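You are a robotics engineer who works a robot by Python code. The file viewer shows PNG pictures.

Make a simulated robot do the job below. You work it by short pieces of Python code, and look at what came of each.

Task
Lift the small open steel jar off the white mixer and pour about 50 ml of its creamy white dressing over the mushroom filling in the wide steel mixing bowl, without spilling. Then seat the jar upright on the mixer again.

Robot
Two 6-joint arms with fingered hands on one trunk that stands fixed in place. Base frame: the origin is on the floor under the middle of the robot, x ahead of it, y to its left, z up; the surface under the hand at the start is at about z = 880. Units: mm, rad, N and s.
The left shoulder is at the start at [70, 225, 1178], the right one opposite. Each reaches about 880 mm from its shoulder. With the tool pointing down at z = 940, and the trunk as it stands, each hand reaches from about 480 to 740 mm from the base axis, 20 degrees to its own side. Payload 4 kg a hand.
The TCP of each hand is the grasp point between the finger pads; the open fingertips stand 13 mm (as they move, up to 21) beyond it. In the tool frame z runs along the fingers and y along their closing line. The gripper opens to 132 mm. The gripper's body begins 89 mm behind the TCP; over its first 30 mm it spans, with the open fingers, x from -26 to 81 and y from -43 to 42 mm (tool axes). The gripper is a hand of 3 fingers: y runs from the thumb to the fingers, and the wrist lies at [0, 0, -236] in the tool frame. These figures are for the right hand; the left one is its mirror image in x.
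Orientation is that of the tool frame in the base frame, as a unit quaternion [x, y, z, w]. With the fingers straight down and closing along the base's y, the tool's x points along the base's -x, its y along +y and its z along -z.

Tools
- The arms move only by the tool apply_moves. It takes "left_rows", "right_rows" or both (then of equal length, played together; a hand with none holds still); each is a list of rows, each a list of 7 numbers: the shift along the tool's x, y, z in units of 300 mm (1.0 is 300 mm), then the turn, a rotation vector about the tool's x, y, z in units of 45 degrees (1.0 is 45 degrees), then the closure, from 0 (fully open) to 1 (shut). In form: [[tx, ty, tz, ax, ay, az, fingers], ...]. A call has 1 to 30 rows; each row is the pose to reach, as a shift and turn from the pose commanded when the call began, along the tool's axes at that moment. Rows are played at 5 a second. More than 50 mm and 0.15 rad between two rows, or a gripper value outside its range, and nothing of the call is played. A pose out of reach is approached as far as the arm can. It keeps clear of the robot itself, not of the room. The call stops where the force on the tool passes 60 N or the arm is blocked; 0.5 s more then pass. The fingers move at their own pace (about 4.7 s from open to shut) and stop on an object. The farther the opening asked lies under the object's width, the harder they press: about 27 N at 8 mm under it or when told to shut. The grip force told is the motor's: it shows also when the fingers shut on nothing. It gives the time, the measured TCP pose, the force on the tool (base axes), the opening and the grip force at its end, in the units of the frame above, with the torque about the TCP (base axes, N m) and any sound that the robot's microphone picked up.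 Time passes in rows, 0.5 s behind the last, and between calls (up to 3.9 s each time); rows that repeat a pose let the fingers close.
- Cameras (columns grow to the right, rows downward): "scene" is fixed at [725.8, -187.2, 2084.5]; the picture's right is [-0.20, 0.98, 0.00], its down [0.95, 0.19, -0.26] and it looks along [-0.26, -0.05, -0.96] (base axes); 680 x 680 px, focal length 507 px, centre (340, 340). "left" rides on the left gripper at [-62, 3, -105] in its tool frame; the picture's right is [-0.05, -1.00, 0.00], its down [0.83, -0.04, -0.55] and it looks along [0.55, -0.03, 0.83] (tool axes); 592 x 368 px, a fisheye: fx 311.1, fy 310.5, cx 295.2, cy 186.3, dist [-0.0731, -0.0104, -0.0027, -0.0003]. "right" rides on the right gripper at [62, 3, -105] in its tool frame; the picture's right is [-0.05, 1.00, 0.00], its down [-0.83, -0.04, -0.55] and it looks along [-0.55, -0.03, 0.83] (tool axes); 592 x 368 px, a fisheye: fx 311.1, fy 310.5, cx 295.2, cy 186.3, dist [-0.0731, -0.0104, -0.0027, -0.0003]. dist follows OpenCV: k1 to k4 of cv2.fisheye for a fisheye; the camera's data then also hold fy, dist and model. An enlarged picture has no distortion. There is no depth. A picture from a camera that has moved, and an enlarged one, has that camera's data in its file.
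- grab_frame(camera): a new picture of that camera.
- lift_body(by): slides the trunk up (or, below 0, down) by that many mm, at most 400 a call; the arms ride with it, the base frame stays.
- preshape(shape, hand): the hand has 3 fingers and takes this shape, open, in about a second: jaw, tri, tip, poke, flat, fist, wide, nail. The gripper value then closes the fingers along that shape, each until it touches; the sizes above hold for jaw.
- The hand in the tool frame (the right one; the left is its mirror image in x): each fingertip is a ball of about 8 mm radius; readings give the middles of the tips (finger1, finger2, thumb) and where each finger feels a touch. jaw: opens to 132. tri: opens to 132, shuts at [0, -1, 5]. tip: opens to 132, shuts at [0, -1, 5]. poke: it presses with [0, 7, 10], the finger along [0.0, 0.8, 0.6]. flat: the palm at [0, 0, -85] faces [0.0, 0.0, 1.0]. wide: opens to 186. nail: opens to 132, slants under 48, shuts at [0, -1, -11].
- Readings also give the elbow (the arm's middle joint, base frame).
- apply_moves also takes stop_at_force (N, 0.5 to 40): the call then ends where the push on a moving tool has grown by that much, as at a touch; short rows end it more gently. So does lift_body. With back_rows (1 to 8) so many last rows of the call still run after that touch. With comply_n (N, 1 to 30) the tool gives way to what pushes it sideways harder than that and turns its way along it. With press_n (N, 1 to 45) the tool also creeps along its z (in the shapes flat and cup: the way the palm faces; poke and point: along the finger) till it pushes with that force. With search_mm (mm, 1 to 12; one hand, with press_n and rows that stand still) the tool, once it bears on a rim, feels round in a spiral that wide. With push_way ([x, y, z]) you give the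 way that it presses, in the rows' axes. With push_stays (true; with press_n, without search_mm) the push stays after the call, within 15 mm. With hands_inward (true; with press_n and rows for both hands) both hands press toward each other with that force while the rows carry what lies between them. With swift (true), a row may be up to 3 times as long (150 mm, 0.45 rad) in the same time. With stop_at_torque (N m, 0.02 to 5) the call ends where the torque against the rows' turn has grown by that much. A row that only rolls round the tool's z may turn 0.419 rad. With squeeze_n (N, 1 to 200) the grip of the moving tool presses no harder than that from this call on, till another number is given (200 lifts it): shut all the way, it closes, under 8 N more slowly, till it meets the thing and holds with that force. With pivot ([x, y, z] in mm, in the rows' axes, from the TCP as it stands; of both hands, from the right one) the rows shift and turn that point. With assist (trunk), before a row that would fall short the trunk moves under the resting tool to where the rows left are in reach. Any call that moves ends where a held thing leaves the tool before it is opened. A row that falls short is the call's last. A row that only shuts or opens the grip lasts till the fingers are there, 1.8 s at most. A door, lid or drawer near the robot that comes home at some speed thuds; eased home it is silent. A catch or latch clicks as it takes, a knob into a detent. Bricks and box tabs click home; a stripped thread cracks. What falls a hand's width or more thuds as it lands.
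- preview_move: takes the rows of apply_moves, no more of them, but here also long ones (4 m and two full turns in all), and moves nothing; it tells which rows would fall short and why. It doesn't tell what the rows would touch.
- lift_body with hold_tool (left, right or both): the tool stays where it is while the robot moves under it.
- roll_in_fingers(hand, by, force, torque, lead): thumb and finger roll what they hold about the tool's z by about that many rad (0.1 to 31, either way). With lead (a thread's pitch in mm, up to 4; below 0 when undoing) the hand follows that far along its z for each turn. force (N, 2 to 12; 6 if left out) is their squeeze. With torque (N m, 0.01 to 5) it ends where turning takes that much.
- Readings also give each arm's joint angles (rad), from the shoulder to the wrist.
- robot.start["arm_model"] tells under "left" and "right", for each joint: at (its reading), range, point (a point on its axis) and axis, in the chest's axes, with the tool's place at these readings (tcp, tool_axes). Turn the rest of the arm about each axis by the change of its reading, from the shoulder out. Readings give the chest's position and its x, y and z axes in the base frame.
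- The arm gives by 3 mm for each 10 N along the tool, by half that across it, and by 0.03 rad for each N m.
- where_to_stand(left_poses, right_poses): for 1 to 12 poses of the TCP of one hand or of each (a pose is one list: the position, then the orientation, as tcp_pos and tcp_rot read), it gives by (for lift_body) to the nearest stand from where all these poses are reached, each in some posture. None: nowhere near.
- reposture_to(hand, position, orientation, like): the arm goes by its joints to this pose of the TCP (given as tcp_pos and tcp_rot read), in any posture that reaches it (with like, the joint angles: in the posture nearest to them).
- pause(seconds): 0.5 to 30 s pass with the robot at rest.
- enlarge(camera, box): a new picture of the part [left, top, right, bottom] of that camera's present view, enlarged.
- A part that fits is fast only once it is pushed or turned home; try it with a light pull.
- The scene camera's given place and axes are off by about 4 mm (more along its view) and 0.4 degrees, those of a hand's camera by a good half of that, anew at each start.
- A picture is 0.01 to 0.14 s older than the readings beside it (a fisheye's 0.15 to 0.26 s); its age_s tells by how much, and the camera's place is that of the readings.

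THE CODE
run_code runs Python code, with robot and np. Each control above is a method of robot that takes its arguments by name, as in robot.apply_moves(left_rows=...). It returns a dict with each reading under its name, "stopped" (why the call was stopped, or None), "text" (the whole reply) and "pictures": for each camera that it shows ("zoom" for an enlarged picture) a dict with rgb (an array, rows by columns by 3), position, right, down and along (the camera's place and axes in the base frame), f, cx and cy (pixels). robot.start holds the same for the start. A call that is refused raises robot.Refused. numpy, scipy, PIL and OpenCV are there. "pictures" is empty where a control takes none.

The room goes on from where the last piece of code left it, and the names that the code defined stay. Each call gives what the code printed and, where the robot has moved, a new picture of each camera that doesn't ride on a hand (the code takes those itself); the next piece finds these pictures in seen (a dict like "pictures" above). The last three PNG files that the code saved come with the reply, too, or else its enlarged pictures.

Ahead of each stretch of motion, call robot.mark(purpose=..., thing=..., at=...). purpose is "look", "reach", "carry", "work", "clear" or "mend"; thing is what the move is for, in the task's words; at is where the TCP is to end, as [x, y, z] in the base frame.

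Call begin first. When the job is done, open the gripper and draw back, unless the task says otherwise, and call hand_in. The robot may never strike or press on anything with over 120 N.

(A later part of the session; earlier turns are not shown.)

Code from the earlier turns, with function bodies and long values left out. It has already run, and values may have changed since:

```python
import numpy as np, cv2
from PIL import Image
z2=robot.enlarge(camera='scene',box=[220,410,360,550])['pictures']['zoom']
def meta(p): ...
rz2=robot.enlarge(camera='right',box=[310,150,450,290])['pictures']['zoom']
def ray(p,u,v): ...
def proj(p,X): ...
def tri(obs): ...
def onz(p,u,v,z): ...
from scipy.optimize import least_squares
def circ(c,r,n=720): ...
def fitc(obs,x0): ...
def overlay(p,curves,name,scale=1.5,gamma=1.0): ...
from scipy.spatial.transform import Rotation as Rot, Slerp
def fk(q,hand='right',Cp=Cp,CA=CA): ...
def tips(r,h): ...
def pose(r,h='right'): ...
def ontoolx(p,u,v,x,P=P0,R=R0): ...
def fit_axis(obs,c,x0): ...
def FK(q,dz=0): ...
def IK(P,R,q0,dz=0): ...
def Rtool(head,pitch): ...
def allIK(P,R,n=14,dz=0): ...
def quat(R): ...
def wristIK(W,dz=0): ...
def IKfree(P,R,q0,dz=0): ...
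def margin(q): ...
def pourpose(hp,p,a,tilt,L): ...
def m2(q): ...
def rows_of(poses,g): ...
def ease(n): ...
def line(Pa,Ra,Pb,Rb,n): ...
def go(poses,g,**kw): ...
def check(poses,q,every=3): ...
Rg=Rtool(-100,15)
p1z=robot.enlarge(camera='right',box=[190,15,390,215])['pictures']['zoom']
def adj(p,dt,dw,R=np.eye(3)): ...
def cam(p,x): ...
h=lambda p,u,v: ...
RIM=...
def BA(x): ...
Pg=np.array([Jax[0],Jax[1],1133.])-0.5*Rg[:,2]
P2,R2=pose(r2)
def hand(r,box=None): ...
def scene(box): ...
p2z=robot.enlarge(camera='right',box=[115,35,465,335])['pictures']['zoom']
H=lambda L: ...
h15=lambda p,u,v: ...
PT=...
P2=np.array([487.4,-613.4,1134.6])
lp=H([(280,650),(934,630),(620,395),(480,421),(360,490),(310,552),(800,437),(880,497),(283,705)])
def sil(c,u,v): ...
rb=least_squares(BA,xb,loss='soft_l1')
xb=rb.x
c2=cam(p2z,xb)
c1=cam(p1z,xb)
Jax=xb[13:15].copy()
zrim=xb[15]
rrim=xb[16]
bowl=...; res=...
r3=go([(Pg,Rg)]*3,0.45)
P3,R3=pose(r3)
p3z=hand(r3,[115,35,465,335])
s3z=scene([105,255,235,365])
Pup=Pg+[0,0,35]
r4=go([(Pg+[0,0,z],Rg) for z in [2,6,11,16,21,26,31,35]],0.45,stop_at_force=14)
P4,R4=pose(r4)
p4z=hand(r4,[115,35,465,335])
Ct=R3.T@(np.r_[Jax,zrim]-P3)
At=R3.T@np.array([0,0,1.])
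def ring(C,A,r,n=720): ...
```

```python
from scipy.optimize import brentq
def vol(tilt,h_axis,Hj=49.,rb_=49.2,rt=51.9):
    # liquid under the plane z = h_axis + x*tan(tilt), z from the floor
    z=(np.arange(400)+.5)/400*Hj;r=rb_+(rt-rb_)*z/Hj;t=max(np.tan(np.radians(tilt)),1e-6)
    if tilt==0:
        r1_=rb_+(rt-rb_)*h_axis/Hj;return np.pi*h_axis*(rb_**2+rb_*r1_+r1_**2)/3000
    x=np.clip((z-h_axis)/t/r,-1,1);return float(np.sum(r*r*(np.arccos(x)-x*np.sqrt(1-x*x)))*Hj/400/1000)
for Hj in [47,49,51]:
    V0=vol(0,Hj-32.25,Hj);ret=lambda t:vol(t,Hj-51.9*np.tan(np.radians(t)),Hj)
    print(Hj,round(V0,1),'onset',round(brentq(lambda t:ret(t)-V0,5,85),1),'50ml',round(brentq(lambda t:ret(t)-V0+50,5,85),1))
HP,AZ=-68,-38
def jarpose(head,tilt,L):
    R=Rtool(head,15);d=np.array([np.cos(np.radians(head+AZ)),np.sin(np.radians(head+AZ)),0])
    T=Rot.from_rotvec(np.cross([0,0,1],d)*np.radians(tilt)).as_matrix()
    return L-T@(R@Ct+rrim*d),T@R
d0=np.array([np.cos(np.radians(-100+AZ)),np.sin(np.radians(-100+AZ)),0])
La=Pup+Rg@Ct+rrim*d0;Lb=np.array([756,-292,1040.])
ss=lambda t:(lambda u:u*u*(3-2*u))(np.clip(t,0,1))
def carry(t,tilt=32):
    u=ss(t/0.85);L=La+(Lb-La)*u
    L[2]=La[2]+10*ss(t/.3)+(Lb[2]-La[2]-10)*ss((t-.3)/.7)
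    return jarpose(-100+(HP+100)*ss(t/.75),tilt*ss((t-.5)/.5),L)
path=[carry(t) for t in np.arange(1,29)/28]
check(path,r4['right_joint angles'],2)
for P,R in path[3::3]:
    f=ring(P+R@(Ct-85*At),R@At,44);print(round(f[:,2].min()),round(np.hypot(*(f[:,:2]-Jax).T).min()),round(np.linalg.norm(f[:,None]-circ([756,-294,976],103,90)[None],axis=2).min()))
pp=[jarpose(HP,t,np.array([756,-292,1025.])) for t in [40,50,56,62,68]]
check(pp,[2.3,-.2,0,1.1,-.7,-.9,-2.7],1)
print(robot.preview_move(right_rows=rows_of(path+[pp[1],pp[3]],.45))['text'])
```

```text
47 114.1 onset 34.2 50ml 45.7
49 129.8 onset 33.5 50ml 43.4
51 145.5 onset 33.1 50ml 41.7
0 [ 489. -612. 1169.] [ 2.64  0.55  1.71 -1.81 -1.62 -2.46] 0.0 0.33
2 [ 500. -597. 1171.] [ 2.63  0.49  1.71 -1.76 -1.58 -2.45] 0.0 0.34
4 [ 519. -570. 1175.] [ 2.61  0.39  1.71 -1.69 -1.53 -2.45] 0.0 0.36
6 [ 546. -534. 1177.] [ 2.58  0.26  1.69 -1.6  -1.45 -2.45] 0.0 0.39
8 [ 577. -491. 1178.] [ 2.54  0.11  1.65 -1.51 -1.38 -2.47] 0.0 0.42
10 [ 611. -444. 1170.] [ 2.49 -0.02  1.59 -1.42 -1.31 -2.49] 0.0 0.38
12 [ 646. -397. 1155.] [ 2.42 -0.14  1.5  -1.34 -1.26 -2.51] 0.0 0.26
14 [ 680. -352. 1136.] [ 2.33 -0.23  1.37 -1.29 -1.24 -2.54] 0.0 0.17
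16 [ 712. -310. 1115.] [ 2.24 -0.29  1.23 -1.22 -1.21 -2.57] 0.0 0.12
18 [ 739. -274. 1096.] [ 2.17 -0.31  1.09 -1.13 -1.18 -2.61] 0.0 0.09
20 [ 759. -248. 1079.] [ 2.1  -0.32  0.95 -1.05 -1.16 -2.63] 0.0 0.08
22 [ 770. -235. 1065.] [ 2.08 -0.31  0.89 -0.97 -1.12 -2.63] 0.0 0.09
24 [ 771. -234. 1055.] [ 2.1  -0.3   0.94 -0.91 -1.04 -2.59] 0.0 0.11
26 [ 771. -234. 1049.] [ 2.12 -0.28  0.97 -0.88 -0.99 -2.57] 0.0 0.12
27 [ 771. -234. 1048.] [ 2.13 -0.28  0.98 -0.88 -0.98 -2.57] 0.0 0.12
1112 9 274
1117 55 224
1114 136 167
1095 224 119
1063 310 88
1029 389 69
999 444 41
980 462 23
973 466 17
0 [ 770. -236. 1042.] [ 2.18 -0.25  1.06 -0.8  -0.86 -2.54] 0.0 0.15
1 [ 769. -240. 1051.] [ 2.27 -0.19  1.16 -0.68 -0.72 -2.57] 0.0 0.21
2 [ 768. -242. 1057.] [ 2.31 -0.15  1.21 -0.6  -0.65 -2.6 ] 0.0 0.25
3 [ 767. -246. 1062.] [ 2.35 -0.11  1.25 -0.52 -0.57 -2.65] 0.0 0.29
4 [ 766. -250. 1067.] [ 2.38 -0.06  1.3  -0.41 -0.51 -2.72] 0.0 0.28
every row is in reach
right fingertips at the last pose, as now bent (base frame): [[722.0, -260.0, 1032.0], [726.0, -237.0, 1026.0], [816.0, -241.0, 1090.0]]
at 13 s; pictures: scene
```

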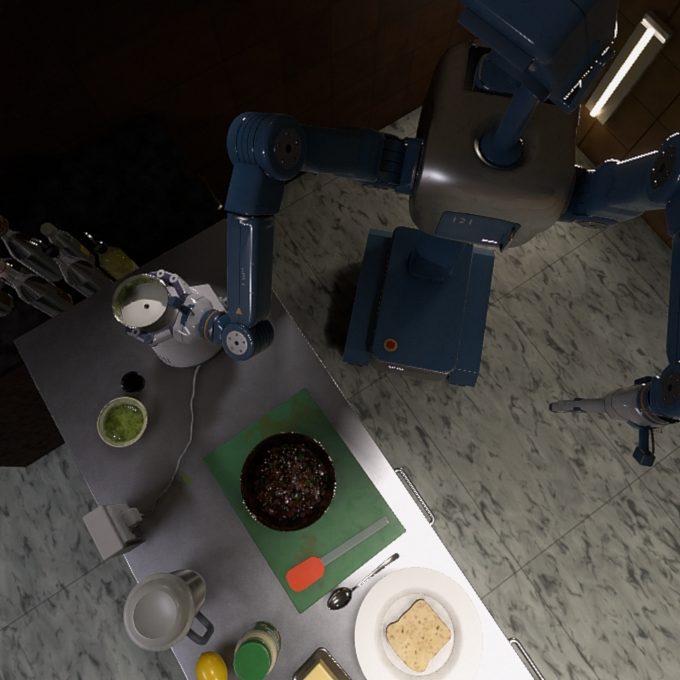

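```python
Lb=np.array([754,-299,1055.]);HP=-66
path=[carry(t,27) for t in np.arange(1,29)/28]
print(min(np.linalg.norm(ring(P+R@(Ct-85*At),R@At,44,90)[:,None]-circ([756,-294,976],103,90)[None],axis=2).min() for P,R in path))
pv=robot.preview_move(right_rows=rows_of(path,.45))['text'];print(pv);assert 'every row' in pv
robot.mark(purpose='carry',thing='small open steel jar',at=path[-1][0].tolist())
r5=go(path,0.45)
def state(r):
    P,R=pose(r);C=P+R@Ct;A=R@At;d=np.r_[A[:2],0];d/=np.linalg.norm(d);e=d-A*(A@d);e/=np.linalg.norm(e)
    return C,A,e,np.degrees(np.arccos(A[2]/np.linalg.norm(A)))
C,A,e,tl=state(r5);print('tilt',tl,'lip',C+rrim*e)
p5=hand(r5);p5z=hand(r5,[115,35,465,335])
overlay(p5,[circ(bowl[:3],bowl[3])],'b.png',scale=2,gamma=.8)
overlay(p5z,[ring(C,A,rrim)],'a.png',scale=2,gamma=.8)
s5z=scene([220,420,380,580]);overlay(s5z,[ring(C,A,rrim)],'c.png',gamma=.6)
```

```text
29.1123591370791
every row is in reach
right fingertips at the last pose, as now bent (base frame): [[719.0, -268.0, 1050.0], [720.0, -252.0, 1032.0], [818.0, -221.0, 1072.0]]
t: 19.2
right_tcp_pos: [766.6, -237.8, 1058.0]
right_tcp_rot: [0.696, -0.553, 0.434, 0.148]
right_contact_force: [-0.2, -0.8, -4.0]
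right_torque: [-0.01, 0.02, 0.03]
right_opening: 91.2
right_grip_force: 27.2
right_shape: jaw
right_fingertips: [[11.7, 54.7, 5.4], [-12.1, 52.5, 5.0], [-0.2, -56.9, 3.9]]
right_touch: [[12.2, 50.2, 5.4], [-11.8, 48.0, 4.4], [0.5, -51.8, -1.7]]
right_joint angles: [2.147, -0.293, 0.0, 1.014, -0.937, -0.997, -2.594]
right_elbow: [347.8, -130.0, 1321.7]
right joints allow a turn about the tool's z of: [5.585, -0.349]
trunk travel left (down, up): [-711.0, 129.0]
chest position: [23.2, 0.5, 1177.4]
chest axes: [[0.9998, 0.0001, -0.0199], [-0.0001, 1.0, 0.0001], [0.0199, -0.0001, 0.9998]]
stopped None err [-0.202  2.498 -0.088] [0.001 0.007 0.004]
tilt 27.062609257736835 lip [ 754.424 -296.605 1054.859]
at 20 s; pictures: scene, b.png, a.png, c.png
```

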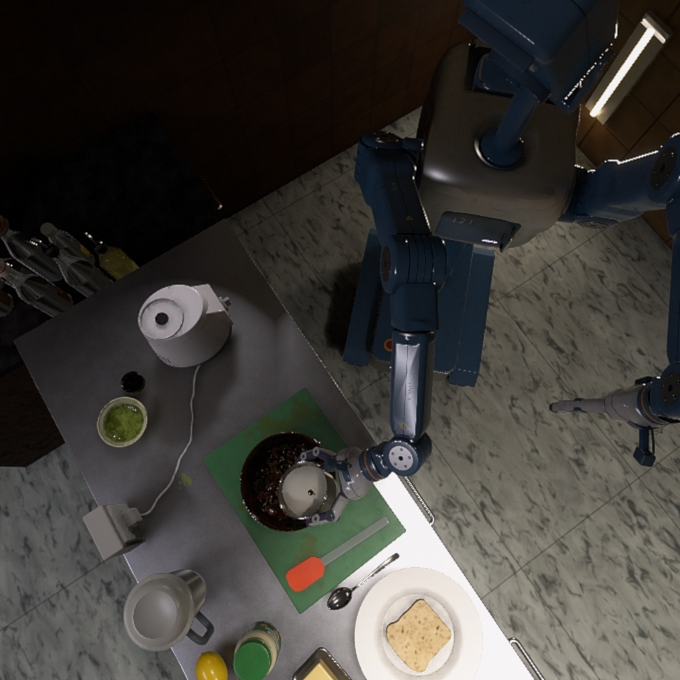

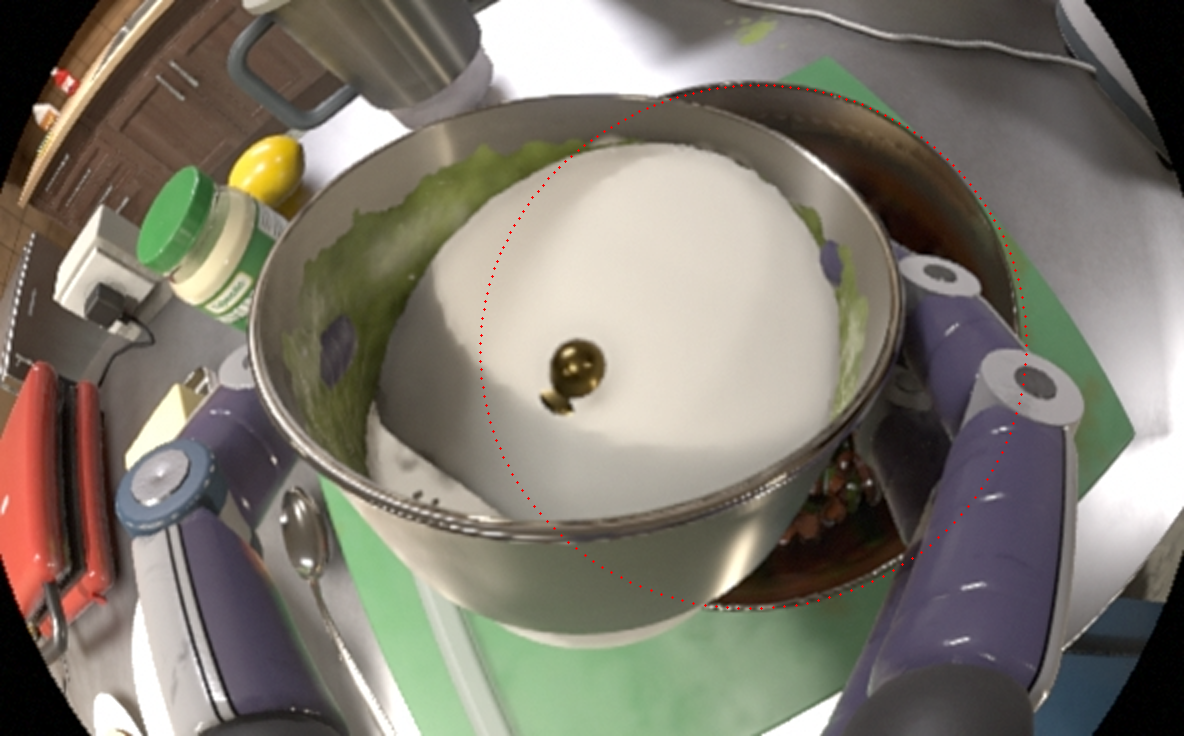

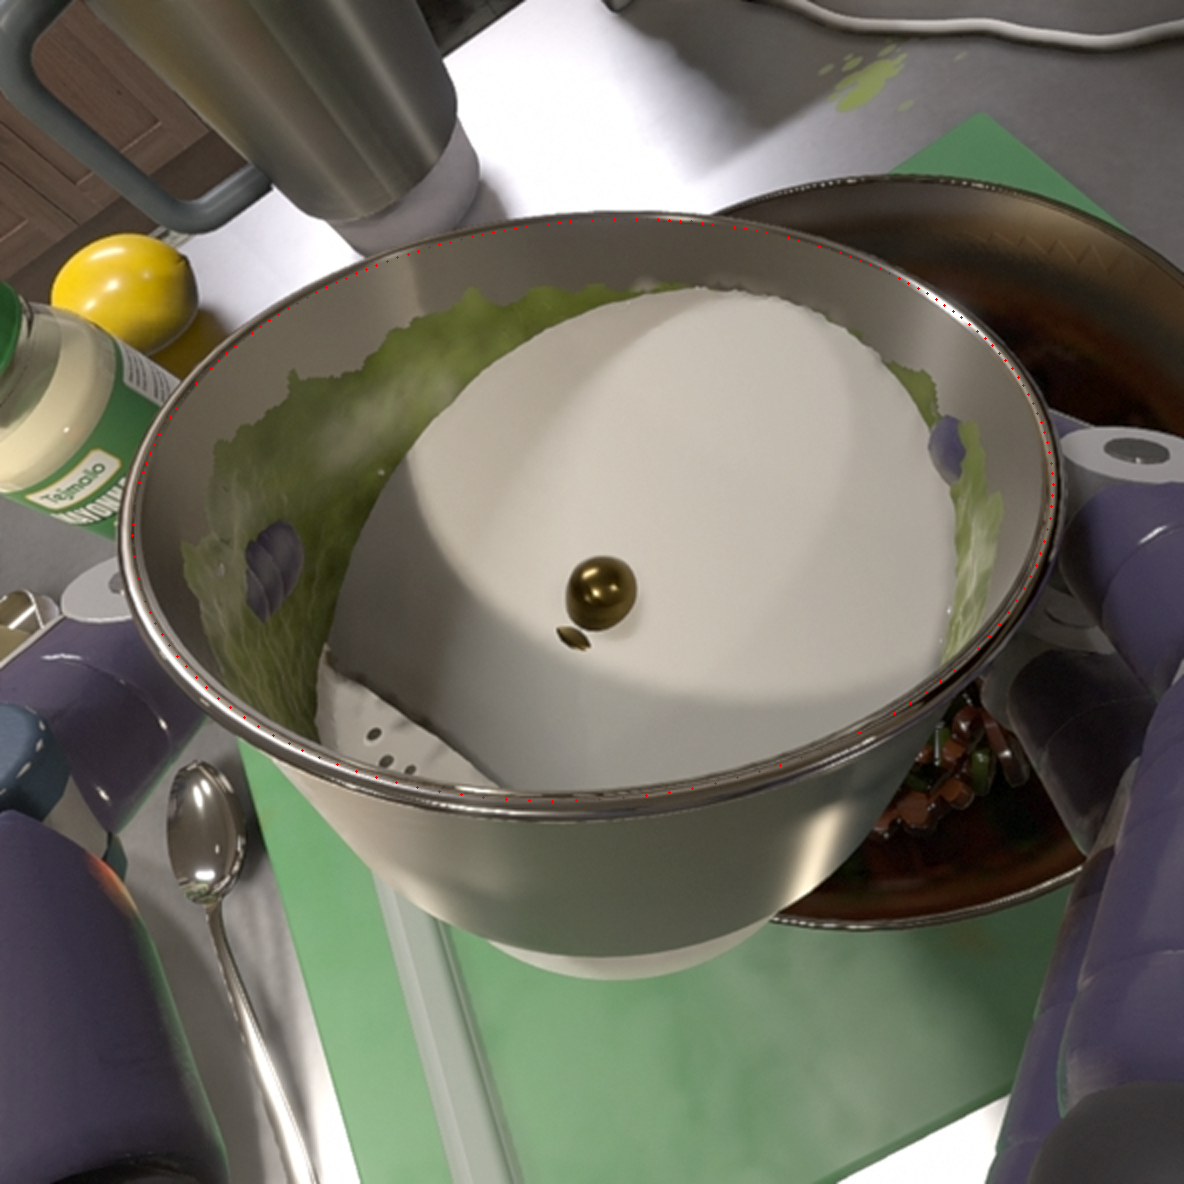

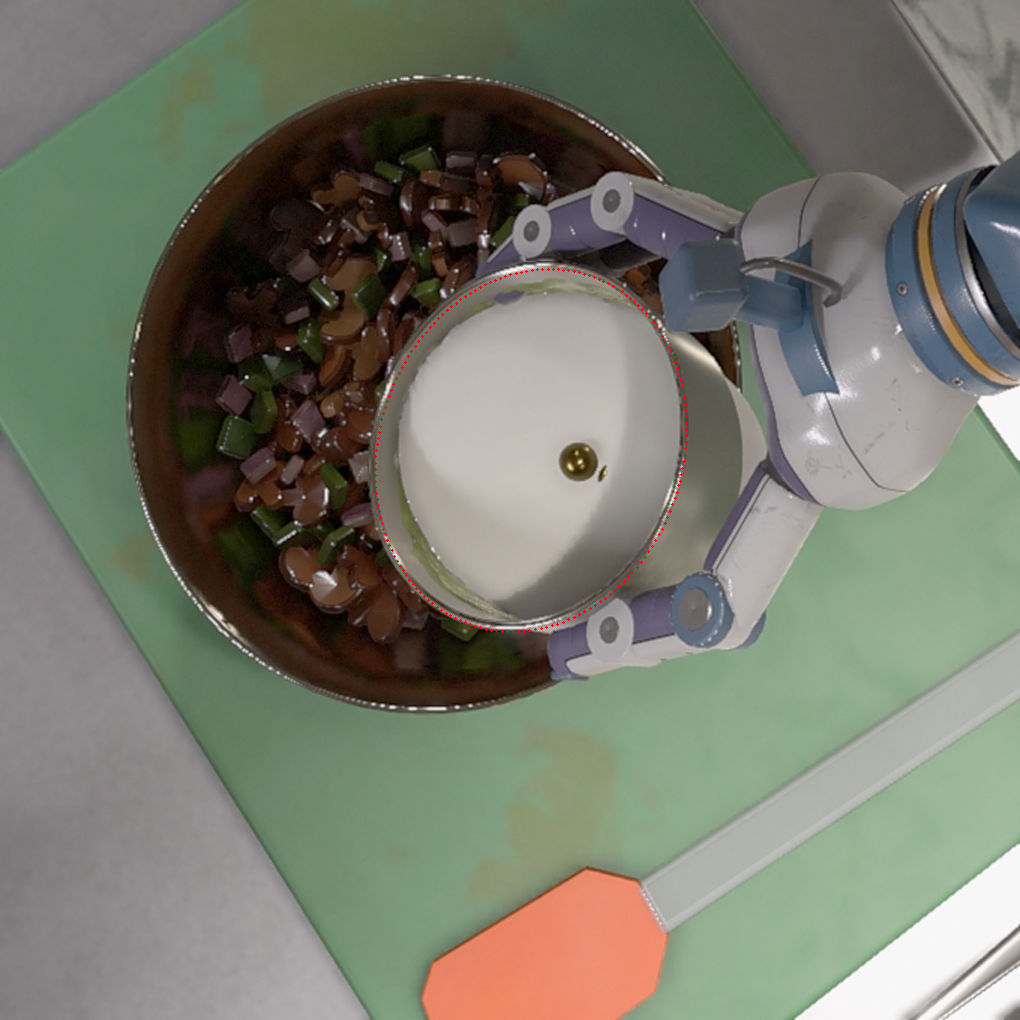

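```python
def fitjar(c,rimpts,nutuv,C0,A0):
    def unpack(x):
        A=Rot.from_rotvec(x[3:6]*1e-2).as_matrix()@A0;return C0+x[:3],A/np.linalg.norm(A)
    def f(x):
        C,A=unpack(x);Rn=ring(C,A,rrim,2880);res=[]
        for u,v in rimpts:
            o,d=ray(c,u,v);X=o+d*((C-o)@A)/(d@A)
            res.append(np.sign(np.linalg.norm(X-C)-rrim)*np.linalg.norm(np.cross(Rn-o,d),axis=1).min()-1.3)
        o,d=ray(c,*nutuv);res+=list(np.cross(C-NUT*A-o,d))
        return res+[(x[3:6]@A0)]
    r=least_squares(f,np.zeros(6));return (*unpack(r.x),r.fun)
o,d=ray(c2,*H([(604,581)])[0]);t=-((o[:2]-Jax)@d[:2])/(d[:2]@d[:2]);NUT=zrim-(o+t*d)[2];print(NUT)
def rin(h):  # visible inner wall radius, h below the rim (with the green smear)
    return 51.9-0.05*h-np.interp(h,[10,20,50],[0.2,1.5,1.6])
def onwall(c,C,A,u,v):
    o,d=ray(c,u,v)
    def g(t):
        X=o+t*d-C;hh=-X@A;return np.linalg.norm(X+hh*A)-rin(hh)
    dp=d-A*(d@A);op=(o-C)-A*((o-C)@A);t0=-(op@dp)/(dp@dp)
    return o+d*brentq(g,t0,400)
C2,A2,f=fitjar(c2,RIM[-1][1],H([(604,581)])[0],np.r_[Jax,zrim],np.array([0,0,1.]));print(C2,A2,f.round(2))
print('start level below rim',np.array([(C2-onwall(c2,C2,A2,u,v))@A2 for u,v in lp]))
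rim5=H([(117,535),(1066,480),(630,210),(560,820),(300,291),(900,266),(200,705),(960,682)])
C5,A5,f=fitjar(p5z,rim5,H([(602,588)])[0],C,A);print(C5-C,A5,A,np.degrees(np.arccos(A5[2])),f.round(2))
lp5=H([(328,645),(345,575),(380,495),(430,425),(500,357),(580,315),(640,297),(700,289),(770,298),(840,328),(890,372),(925,420),(953,500),(956,560),(943,660)])
W=np.array([onwall(p5z,C5,A5,u,v) for u,v in lp5]);print(W[:,2]-C5[2],(C5-W)@A5)
pl=np.linalg.lstsq(np.c_[W[:,:2]-C5[:2],np.ones(len(W))],W[:,2]-C5[2],rcond=None)[0];print(pl)
zl_=W[:,2].mean();print('level on axis below rim',(C5[2]-zl_)/A5[2])
print('floor depth',[(C5-onz(p5z,u,v,zl_))@A5 for u,v in H([(345,680),(400,712),(450,748),(500,787)])],[(C5-onwall(p5z,C5,A5,u,v))@A5 for u,v in H([(318,690),(317,735)])])
for Hj in [46,47,48,49,50,51]: print(Hj,vol(0,Hj-32.25,Hj),vol(np.degrees(np.arccos(A5[2])),Hj-(C5[2]-zl_)/A5[2],Hj))
q=hand(r5,[165,170,275,280]);overlay(q,[],'a.png',gamma=.8)
m=scene([130,275,220,365]);overlay(m,[circ([*Jax,1080.5],45.7)],'b.png',gamma=.7)
```

```text
32.486782329729294
[ 487.325 -615.891 1159.565] [ 0.005 -0.012  1.   ] [-0.05 -0.03  0.27 -0.2  -0.03 -0.09  0.06  0.03  0.28 -0.03  0.   -0.  ]
start level below rim [32.625 33.845 32.037 32.195 31.954 32.285 32.673 32.85  31.607]
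[0.16  0.24  0.146] [-0.1   -0.442  0.891] [-0.106 -0.442  0.891] 26.960493511918337 [-0.08  0.02  0.18  0.05  0.08  0.1  -0.21 -0.17  0.48  0.06  0.21 -0.  ]
[-29.003 -29.664 -29.762 -29.981 -29.611 -30.745 -31.266 -31.429 -31.774
 -31.947 -32.027 -31.521 -30.509 -30.626 -28.662] [46.693 42.078 35.184 28.271 20.283 15.238 12.449 10.367  9.626 10.443
 12.588 14.801 18.657 22.313 26.828]
[  0.005   0.034 -30.132]
level on axis below rim 34.29572967596728
floor depth [np.float64(49.61633601009905), np.float64(49.16704926571682), np.float64(49.17836311155923), np.float64(49.35067222919644)] [np.float64(46.70513374851679), np.float64(45.99090153931632)]
46 106.28876595351953 101.82728592826186
47 114.11170881029379 108.08344685356948
48 121.94316074091711 114.51012252210022
49 129.78260694774033 121.10249887150962
50 137.6295733335077 127.85529436119413
51 145.48362255758641 134.7625918809537
at 20 s; pictures: a.png, b.png
```

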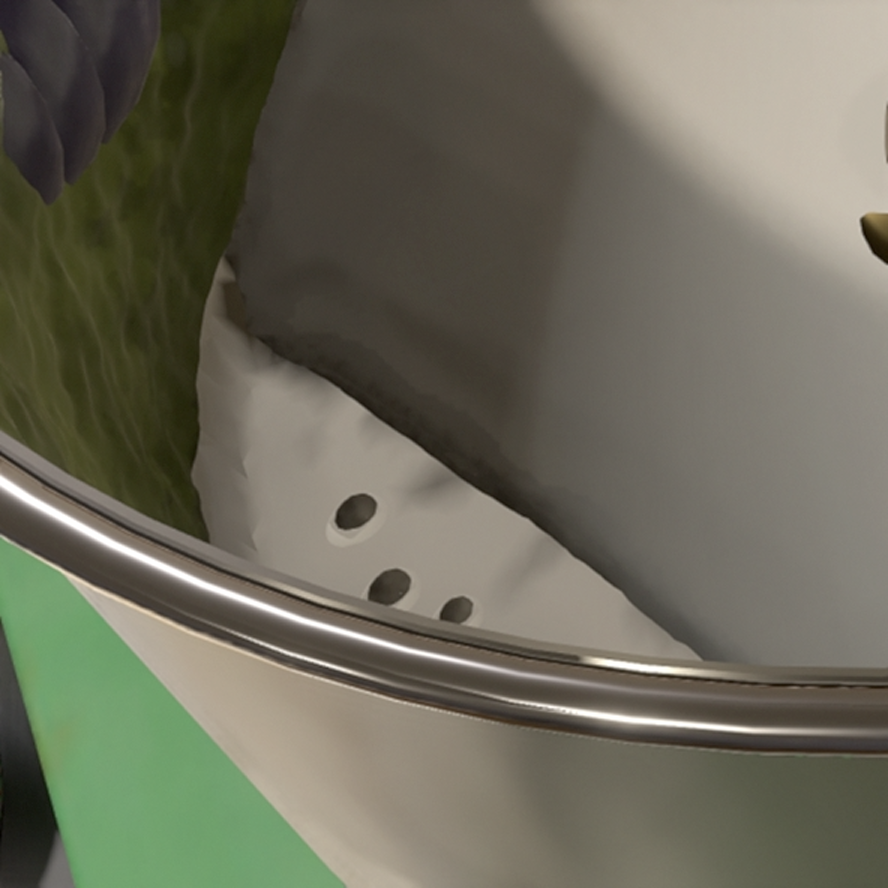

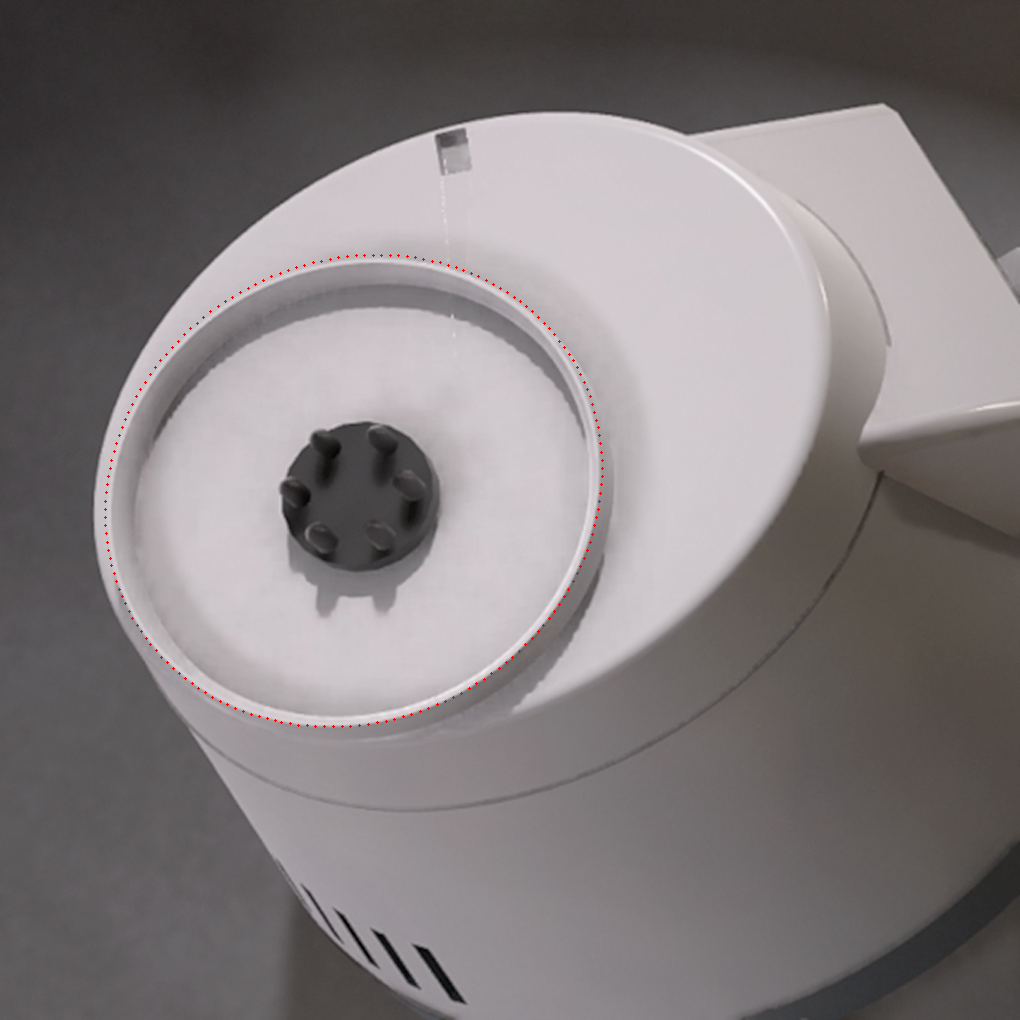

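```python
p5b=hand(r5,[115,35,465,335])
def liqcurve(C,A,zl,slope=(0,0),Hj=48.4):
    e1=np.cross(A,[1,0,0]);e1/=np.linalg.norm(e1);e2=np.cross(A,e1);n=np.array([-slope[0],-slope[1],1]);out=[]
    for a in np.linspace(0,2*np.pi,720):
        rd=np.cos(a)*e1+np.sin(a)*e2;hh=25
        for k in range(4): hh=((rin(hh)*rd)@n-zl)/(A@n)
        if -2<hh<Hj: out.append(C+rin(hh)*rd-hh*A)
    return np.array(out)
overlay(p5b,[ring(C5,A5,rrim),liqcurve(C5,A5,pl[2],pl[:2])],'a.png',scale=2,gamma=.8)
df=np.abs(p5b['rgb'].astype(int)-p5z['rgb']).clip(0,63)*4
Image.fromarray(df.astype(np.uint8)).save('b.png')
def volplane(C,A,pl,Hj):
    n=np.array([-pl[0],-pl[1],1]);hh=-pl[2]/(A@n);te=np.degrees(np.arccos(A@n/np.linalg.norm(n)));return round(vol(te,Hj-hh,Hj),1),round(te,1),round(hh,2)
for Hj in [46,47,48,49,50]: print(Hj,vol(0,Hj-32.35,Hj),volplane(C5,A5,pl,Hj))
```

```text
46 105.50323802242471 (106.2, np.float64(25.0), np.float64(33.23))
47 113.32491301871565 (112.8, np.float64(25.0), np.float64(33.23))
48 121.15514895703107 (119.6, np.float64(25.0), np.float64(33.23))
49 128.9934279216562 (126.6, np.float64(25.0), np.float64(33.23))
50 136.8392729422036 (133.7, np.float64(25.0), np.float64(33.23))
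at 20 s; pictures: a.png, b.png
```

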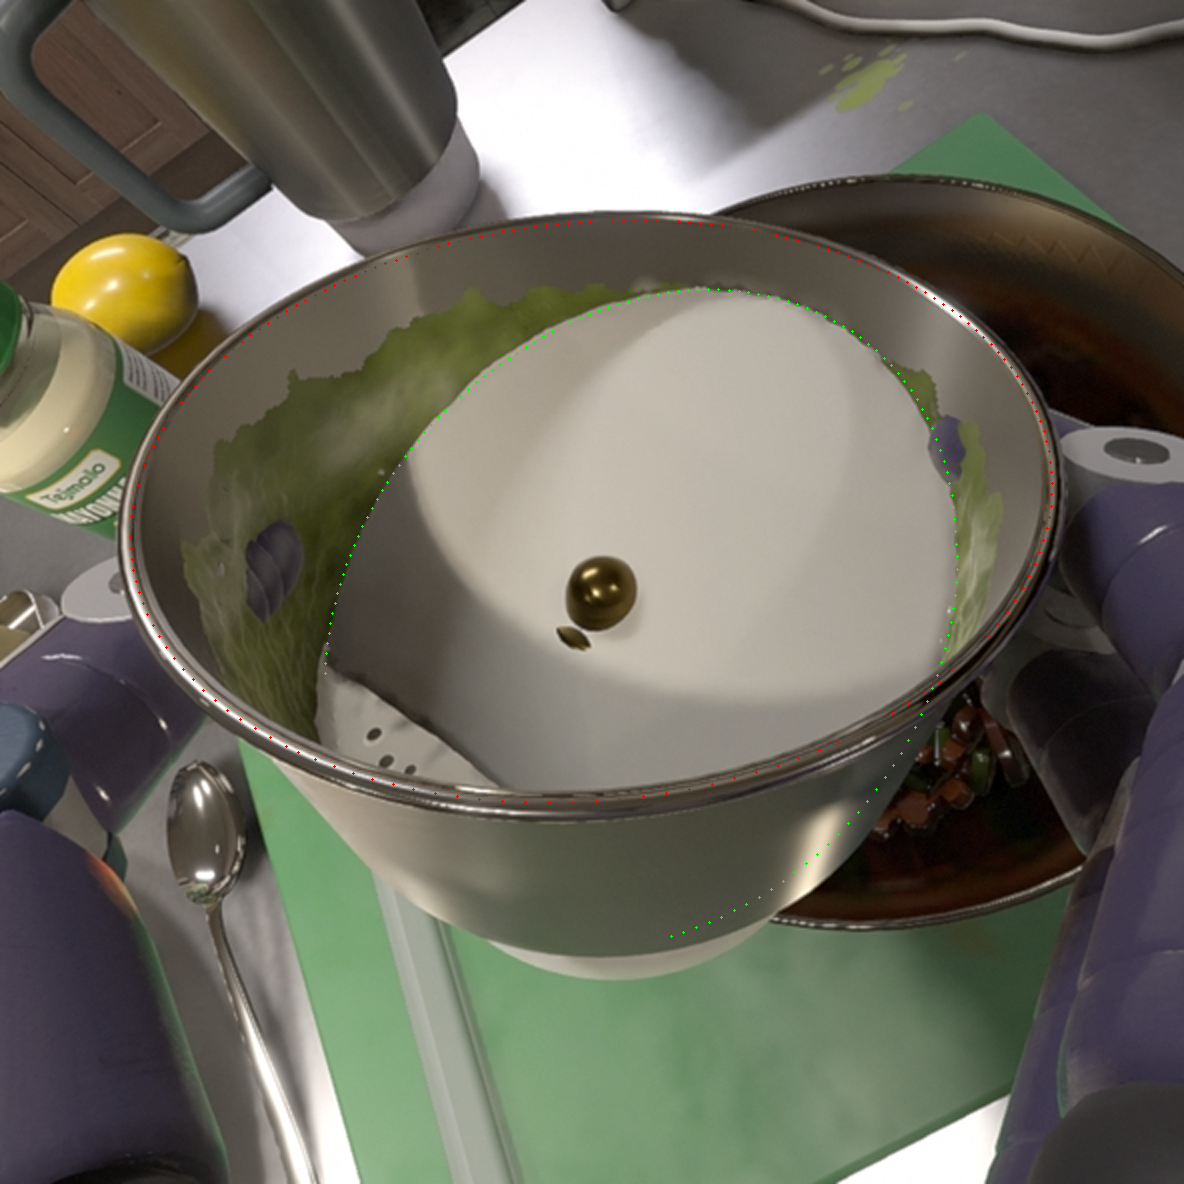

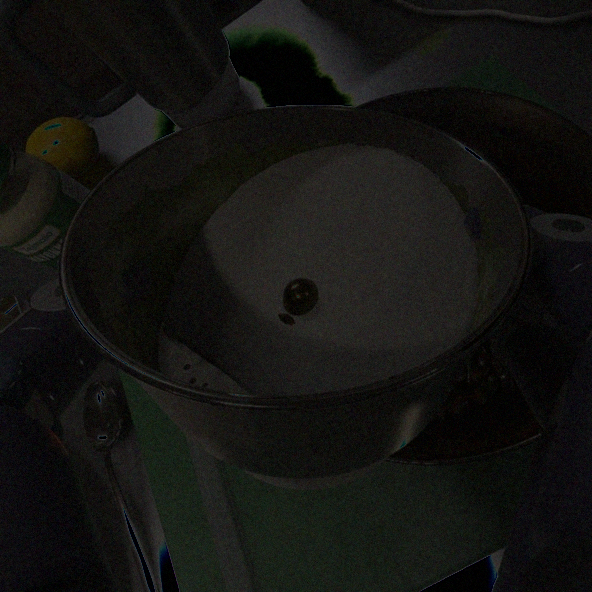

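```python
Lp=np.array([755,-297,1024.])
n=16
path=[jarpose(HP,27+17*np.sin(t*np.pi/2)*ss(t/.15)**.5,Lb+(Lp-Lb)*ss(t/.5)) for t in np.arange(1,n+1)/n]
print(min(np.linalg.norm(ring(P+R@(Ct-85*At),R@At,44,90)[:,None]-circ([756,-294,965],103,90)[None],axis=2).min() for P,R in path))
robot.mark(purpose='work',thing='creamy white dressing, poured over the mushroom filling',at=path[-1][0].tolist())
r6=go(path+[path[-1]]*8,0.45)
C,A,e,tl=state(r6);print('tilt',tl,'lip',C+rrim*e)
p6z=hand(r6,[115,35,465,335])
overlay(p6z,[ring(C,A,rrim)],'a.png',scale=2,gamma=.8)
s6z=scene([220,420,380,580]);overlay(s6z,[],'c.png',gamma=.6)
```

```text
21.44238882490891
t: 24.7
right_tcp_pos: [766.0, -240.0, 1045.2]
right_tcp_rot: [0.692, -0.618, 0.373, 0.027]
right_contact_force: [0.1, -0.4, -3.4]
right_mean force: [-0.07, -0.07, -3.27]
right_torque: [-0.02, 0.04, 0.03]
right_opening: 91.2
right_grip_force: 26.9
right_shape: jaw
right_fingertips: [[11.7, 54.7, 5.4], [-12.1, 52.5, 5.0], [-0.2, -56.9, 3.9]]
right_touch: [[12.3, 48.8, 4.3], [-11.2, 48.6, 4.7], [-0.3, -52.5, -1.8]]
right_joint angles: [2.244, -0.216, 0.0, 1.152, -0.764, -0.759, -2.564]
right_elbow: [336.0, -155.1, 1351.5]
right joints allow a turn about the tool's z of: [5.585, -0.349]
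trunk travel left (down, up): [-711.0, 129.0]
chest position: [23.1, 0.5, 1177.4]
chest axes: [[0.9998, 0.0, -0.0198], [0.0, 1.0, 0.0001], [0.0198, -0.0001, 0.9998]]
stopped None err [-0.948  1.72   0.689] [ 0.005  0.006 -0.002]
tilt 44.295917535729565 lip [ 754.184 -295.176 1024.418]
at 26 s; pictures: scene, a.png, c.png
```

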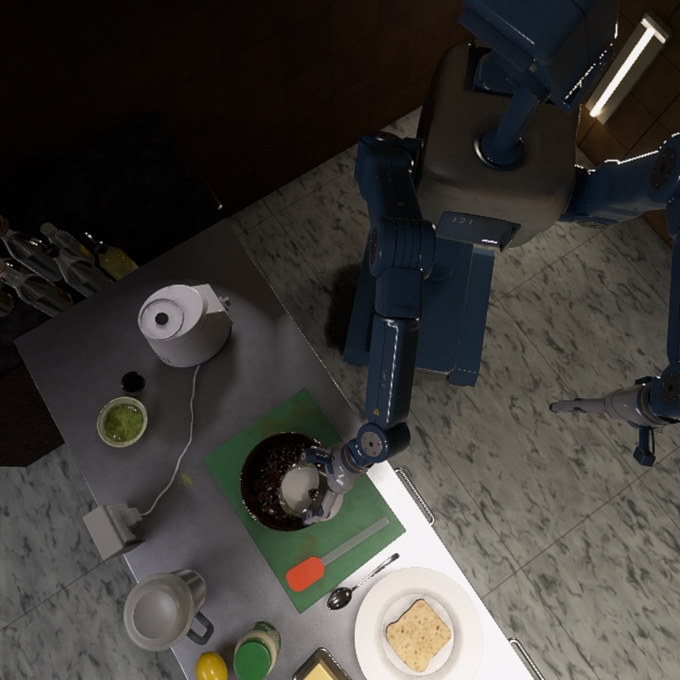

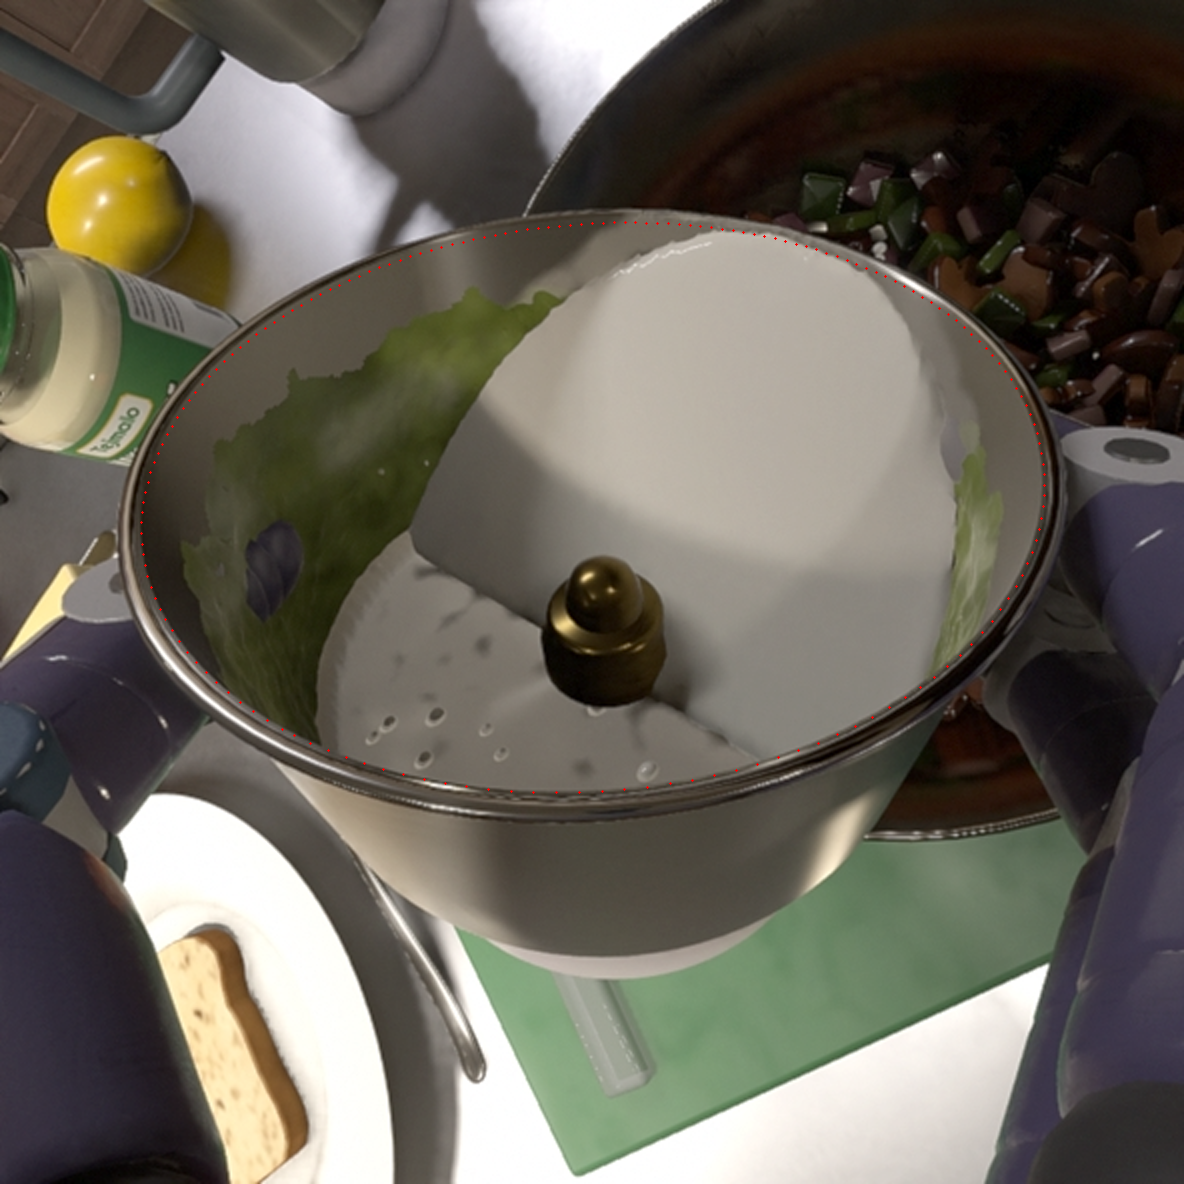

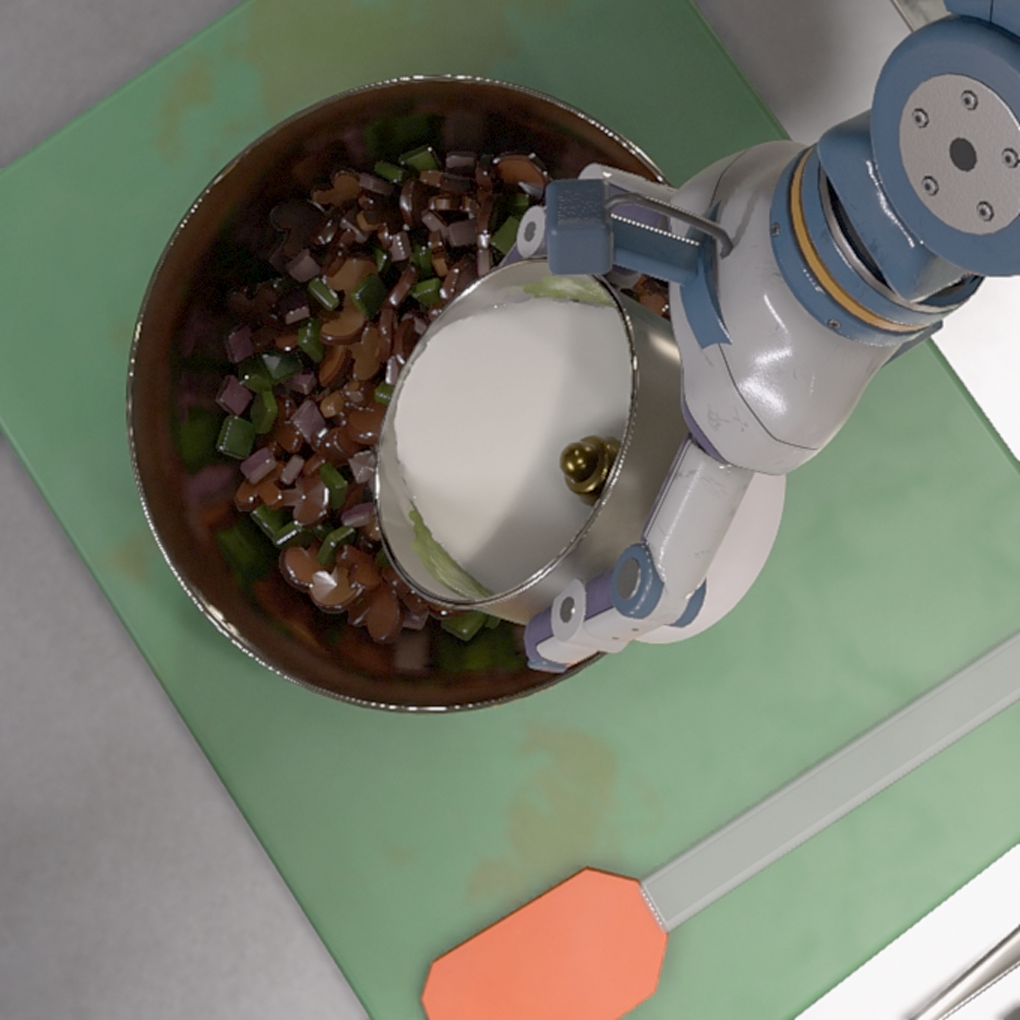

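```python
C6,A6,f=fitjar(p6z,H([(117,535),(1066,480),(630,209),(560,822),(300,291),(900,266),(200,705),(960,683)]),H([(603,588)])[0],C,A);print(C6-C,A6,np.degrees(np.arccos(A6[2])),f.round(2))
lp6=H([(411,525),(432,470),(468,412),(503,358),(550,313),(600,278),(650,252),(700,235),(870,280),(905,325),(928,380),(953,500),(953,560),(938,650),(925,685)])
W=np.array([onwall(p6z,C6,A6,u,v) for u,v in lp6]);print(W[:,2]-C6[2],(C6-W)@A6)
pl6=np.linalg.lstsq(np.c_[W[:,:2]-C6[:2],np.ones(len(W))],W[:,2]-C6[2],rcond=None)[0];print(pl6,'lip z',-51.9*np.sin(np.arccos(A6[2])))
def onplane(c,u,v,C,pl):
    n=np.array([-pl[0],-pl[1],1]);o,d=ray(c,u,v);return o+d*(pl[2]-(o-C)@n)/(d@n)
print('floor depth',np.array([(C6-onplane(p6z,u,v,C6,pl6))@A6 for u,v in H([(440,569),(480,594),(535,623),(690,719),(750,755)])]))
for Hj in [46,47,48,49,50]: print(Hj,round(vol(0,Hj-32.35,Hj),1),volplane(C5,A5,pl,Hj),volplane(C6,A6,pl6,Hj))
overlay(p6z,[ring(C6,A6,rrim),liqcurve(C6,A6,pl6[2],pl6[:2])],'a.png',scale=2,gamma=.8)
q=hand(r6,[330,35,450,155]);overlay(q,[],'b.png',gamma=.7)
l6=robot.grab_frame(camera='left')['pictures']['left'];print(proj(l6,[[754,-295,1024],[754,-295,920]]))
q=robot.enlarge(camera='left',box=[522,0,592,80])['pictures']['zoom'];overlay(q,[],'c.png',gamma=.7)
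```

```text
[-0.63   0.417  1.637] [-0.161 -0.675  0.72 ] 43.915463831485425 [-0.01  0.    0.23  0.07  0.07  0.04 -0.23 -0.2   0.46  0.09  0.25 -0.  ]
[-32.705 -32.345 -33.224 -32.724 -34.037 -35.1   -35.288 -35.217 -35.549
 -35.976 -36.879 -34.829 -33.827 -33.107 -35.154] [45.391 37.223 29.048 20.713 14.408  9.226  4.819  1.487  1.556  5.061
  9.963 18.699 23.251 31.034 36.177]
[  0.024   0.041 -34.08 ] lip z -35.99764672431583
floor depth [47.908 48.189 48.    48.854 49.038]
46 105.5 (106.2, np.float64(25.0), np.float64(33.23)) (77.1, np.float64(41.3), np.float64(45.33))
47 113.3 (112.8, np.float64(25.0), np.float64(33.23)) (81.2, np.float64(41.3), np.float64(45.33))
48 121.2 (119.6, np.float64(25.0), np.float64(33.23)) (85.4, np.float64(41.3), np.float64(45.33))
49 129.0 (126.6, np.float64(25.0), np.float64(33.23)) (89.7, np.float64(41.3), np.float64(45.33))
50 136.8 (133.7, np.float64(25.0), np.float64(33.23)) (94.2, np.float64(41.3), np.float64(45.33))
[[585.354  33.032]
 [557.611  19.031]]
at 32 s; pictures: a.png, b.png, c.png
```

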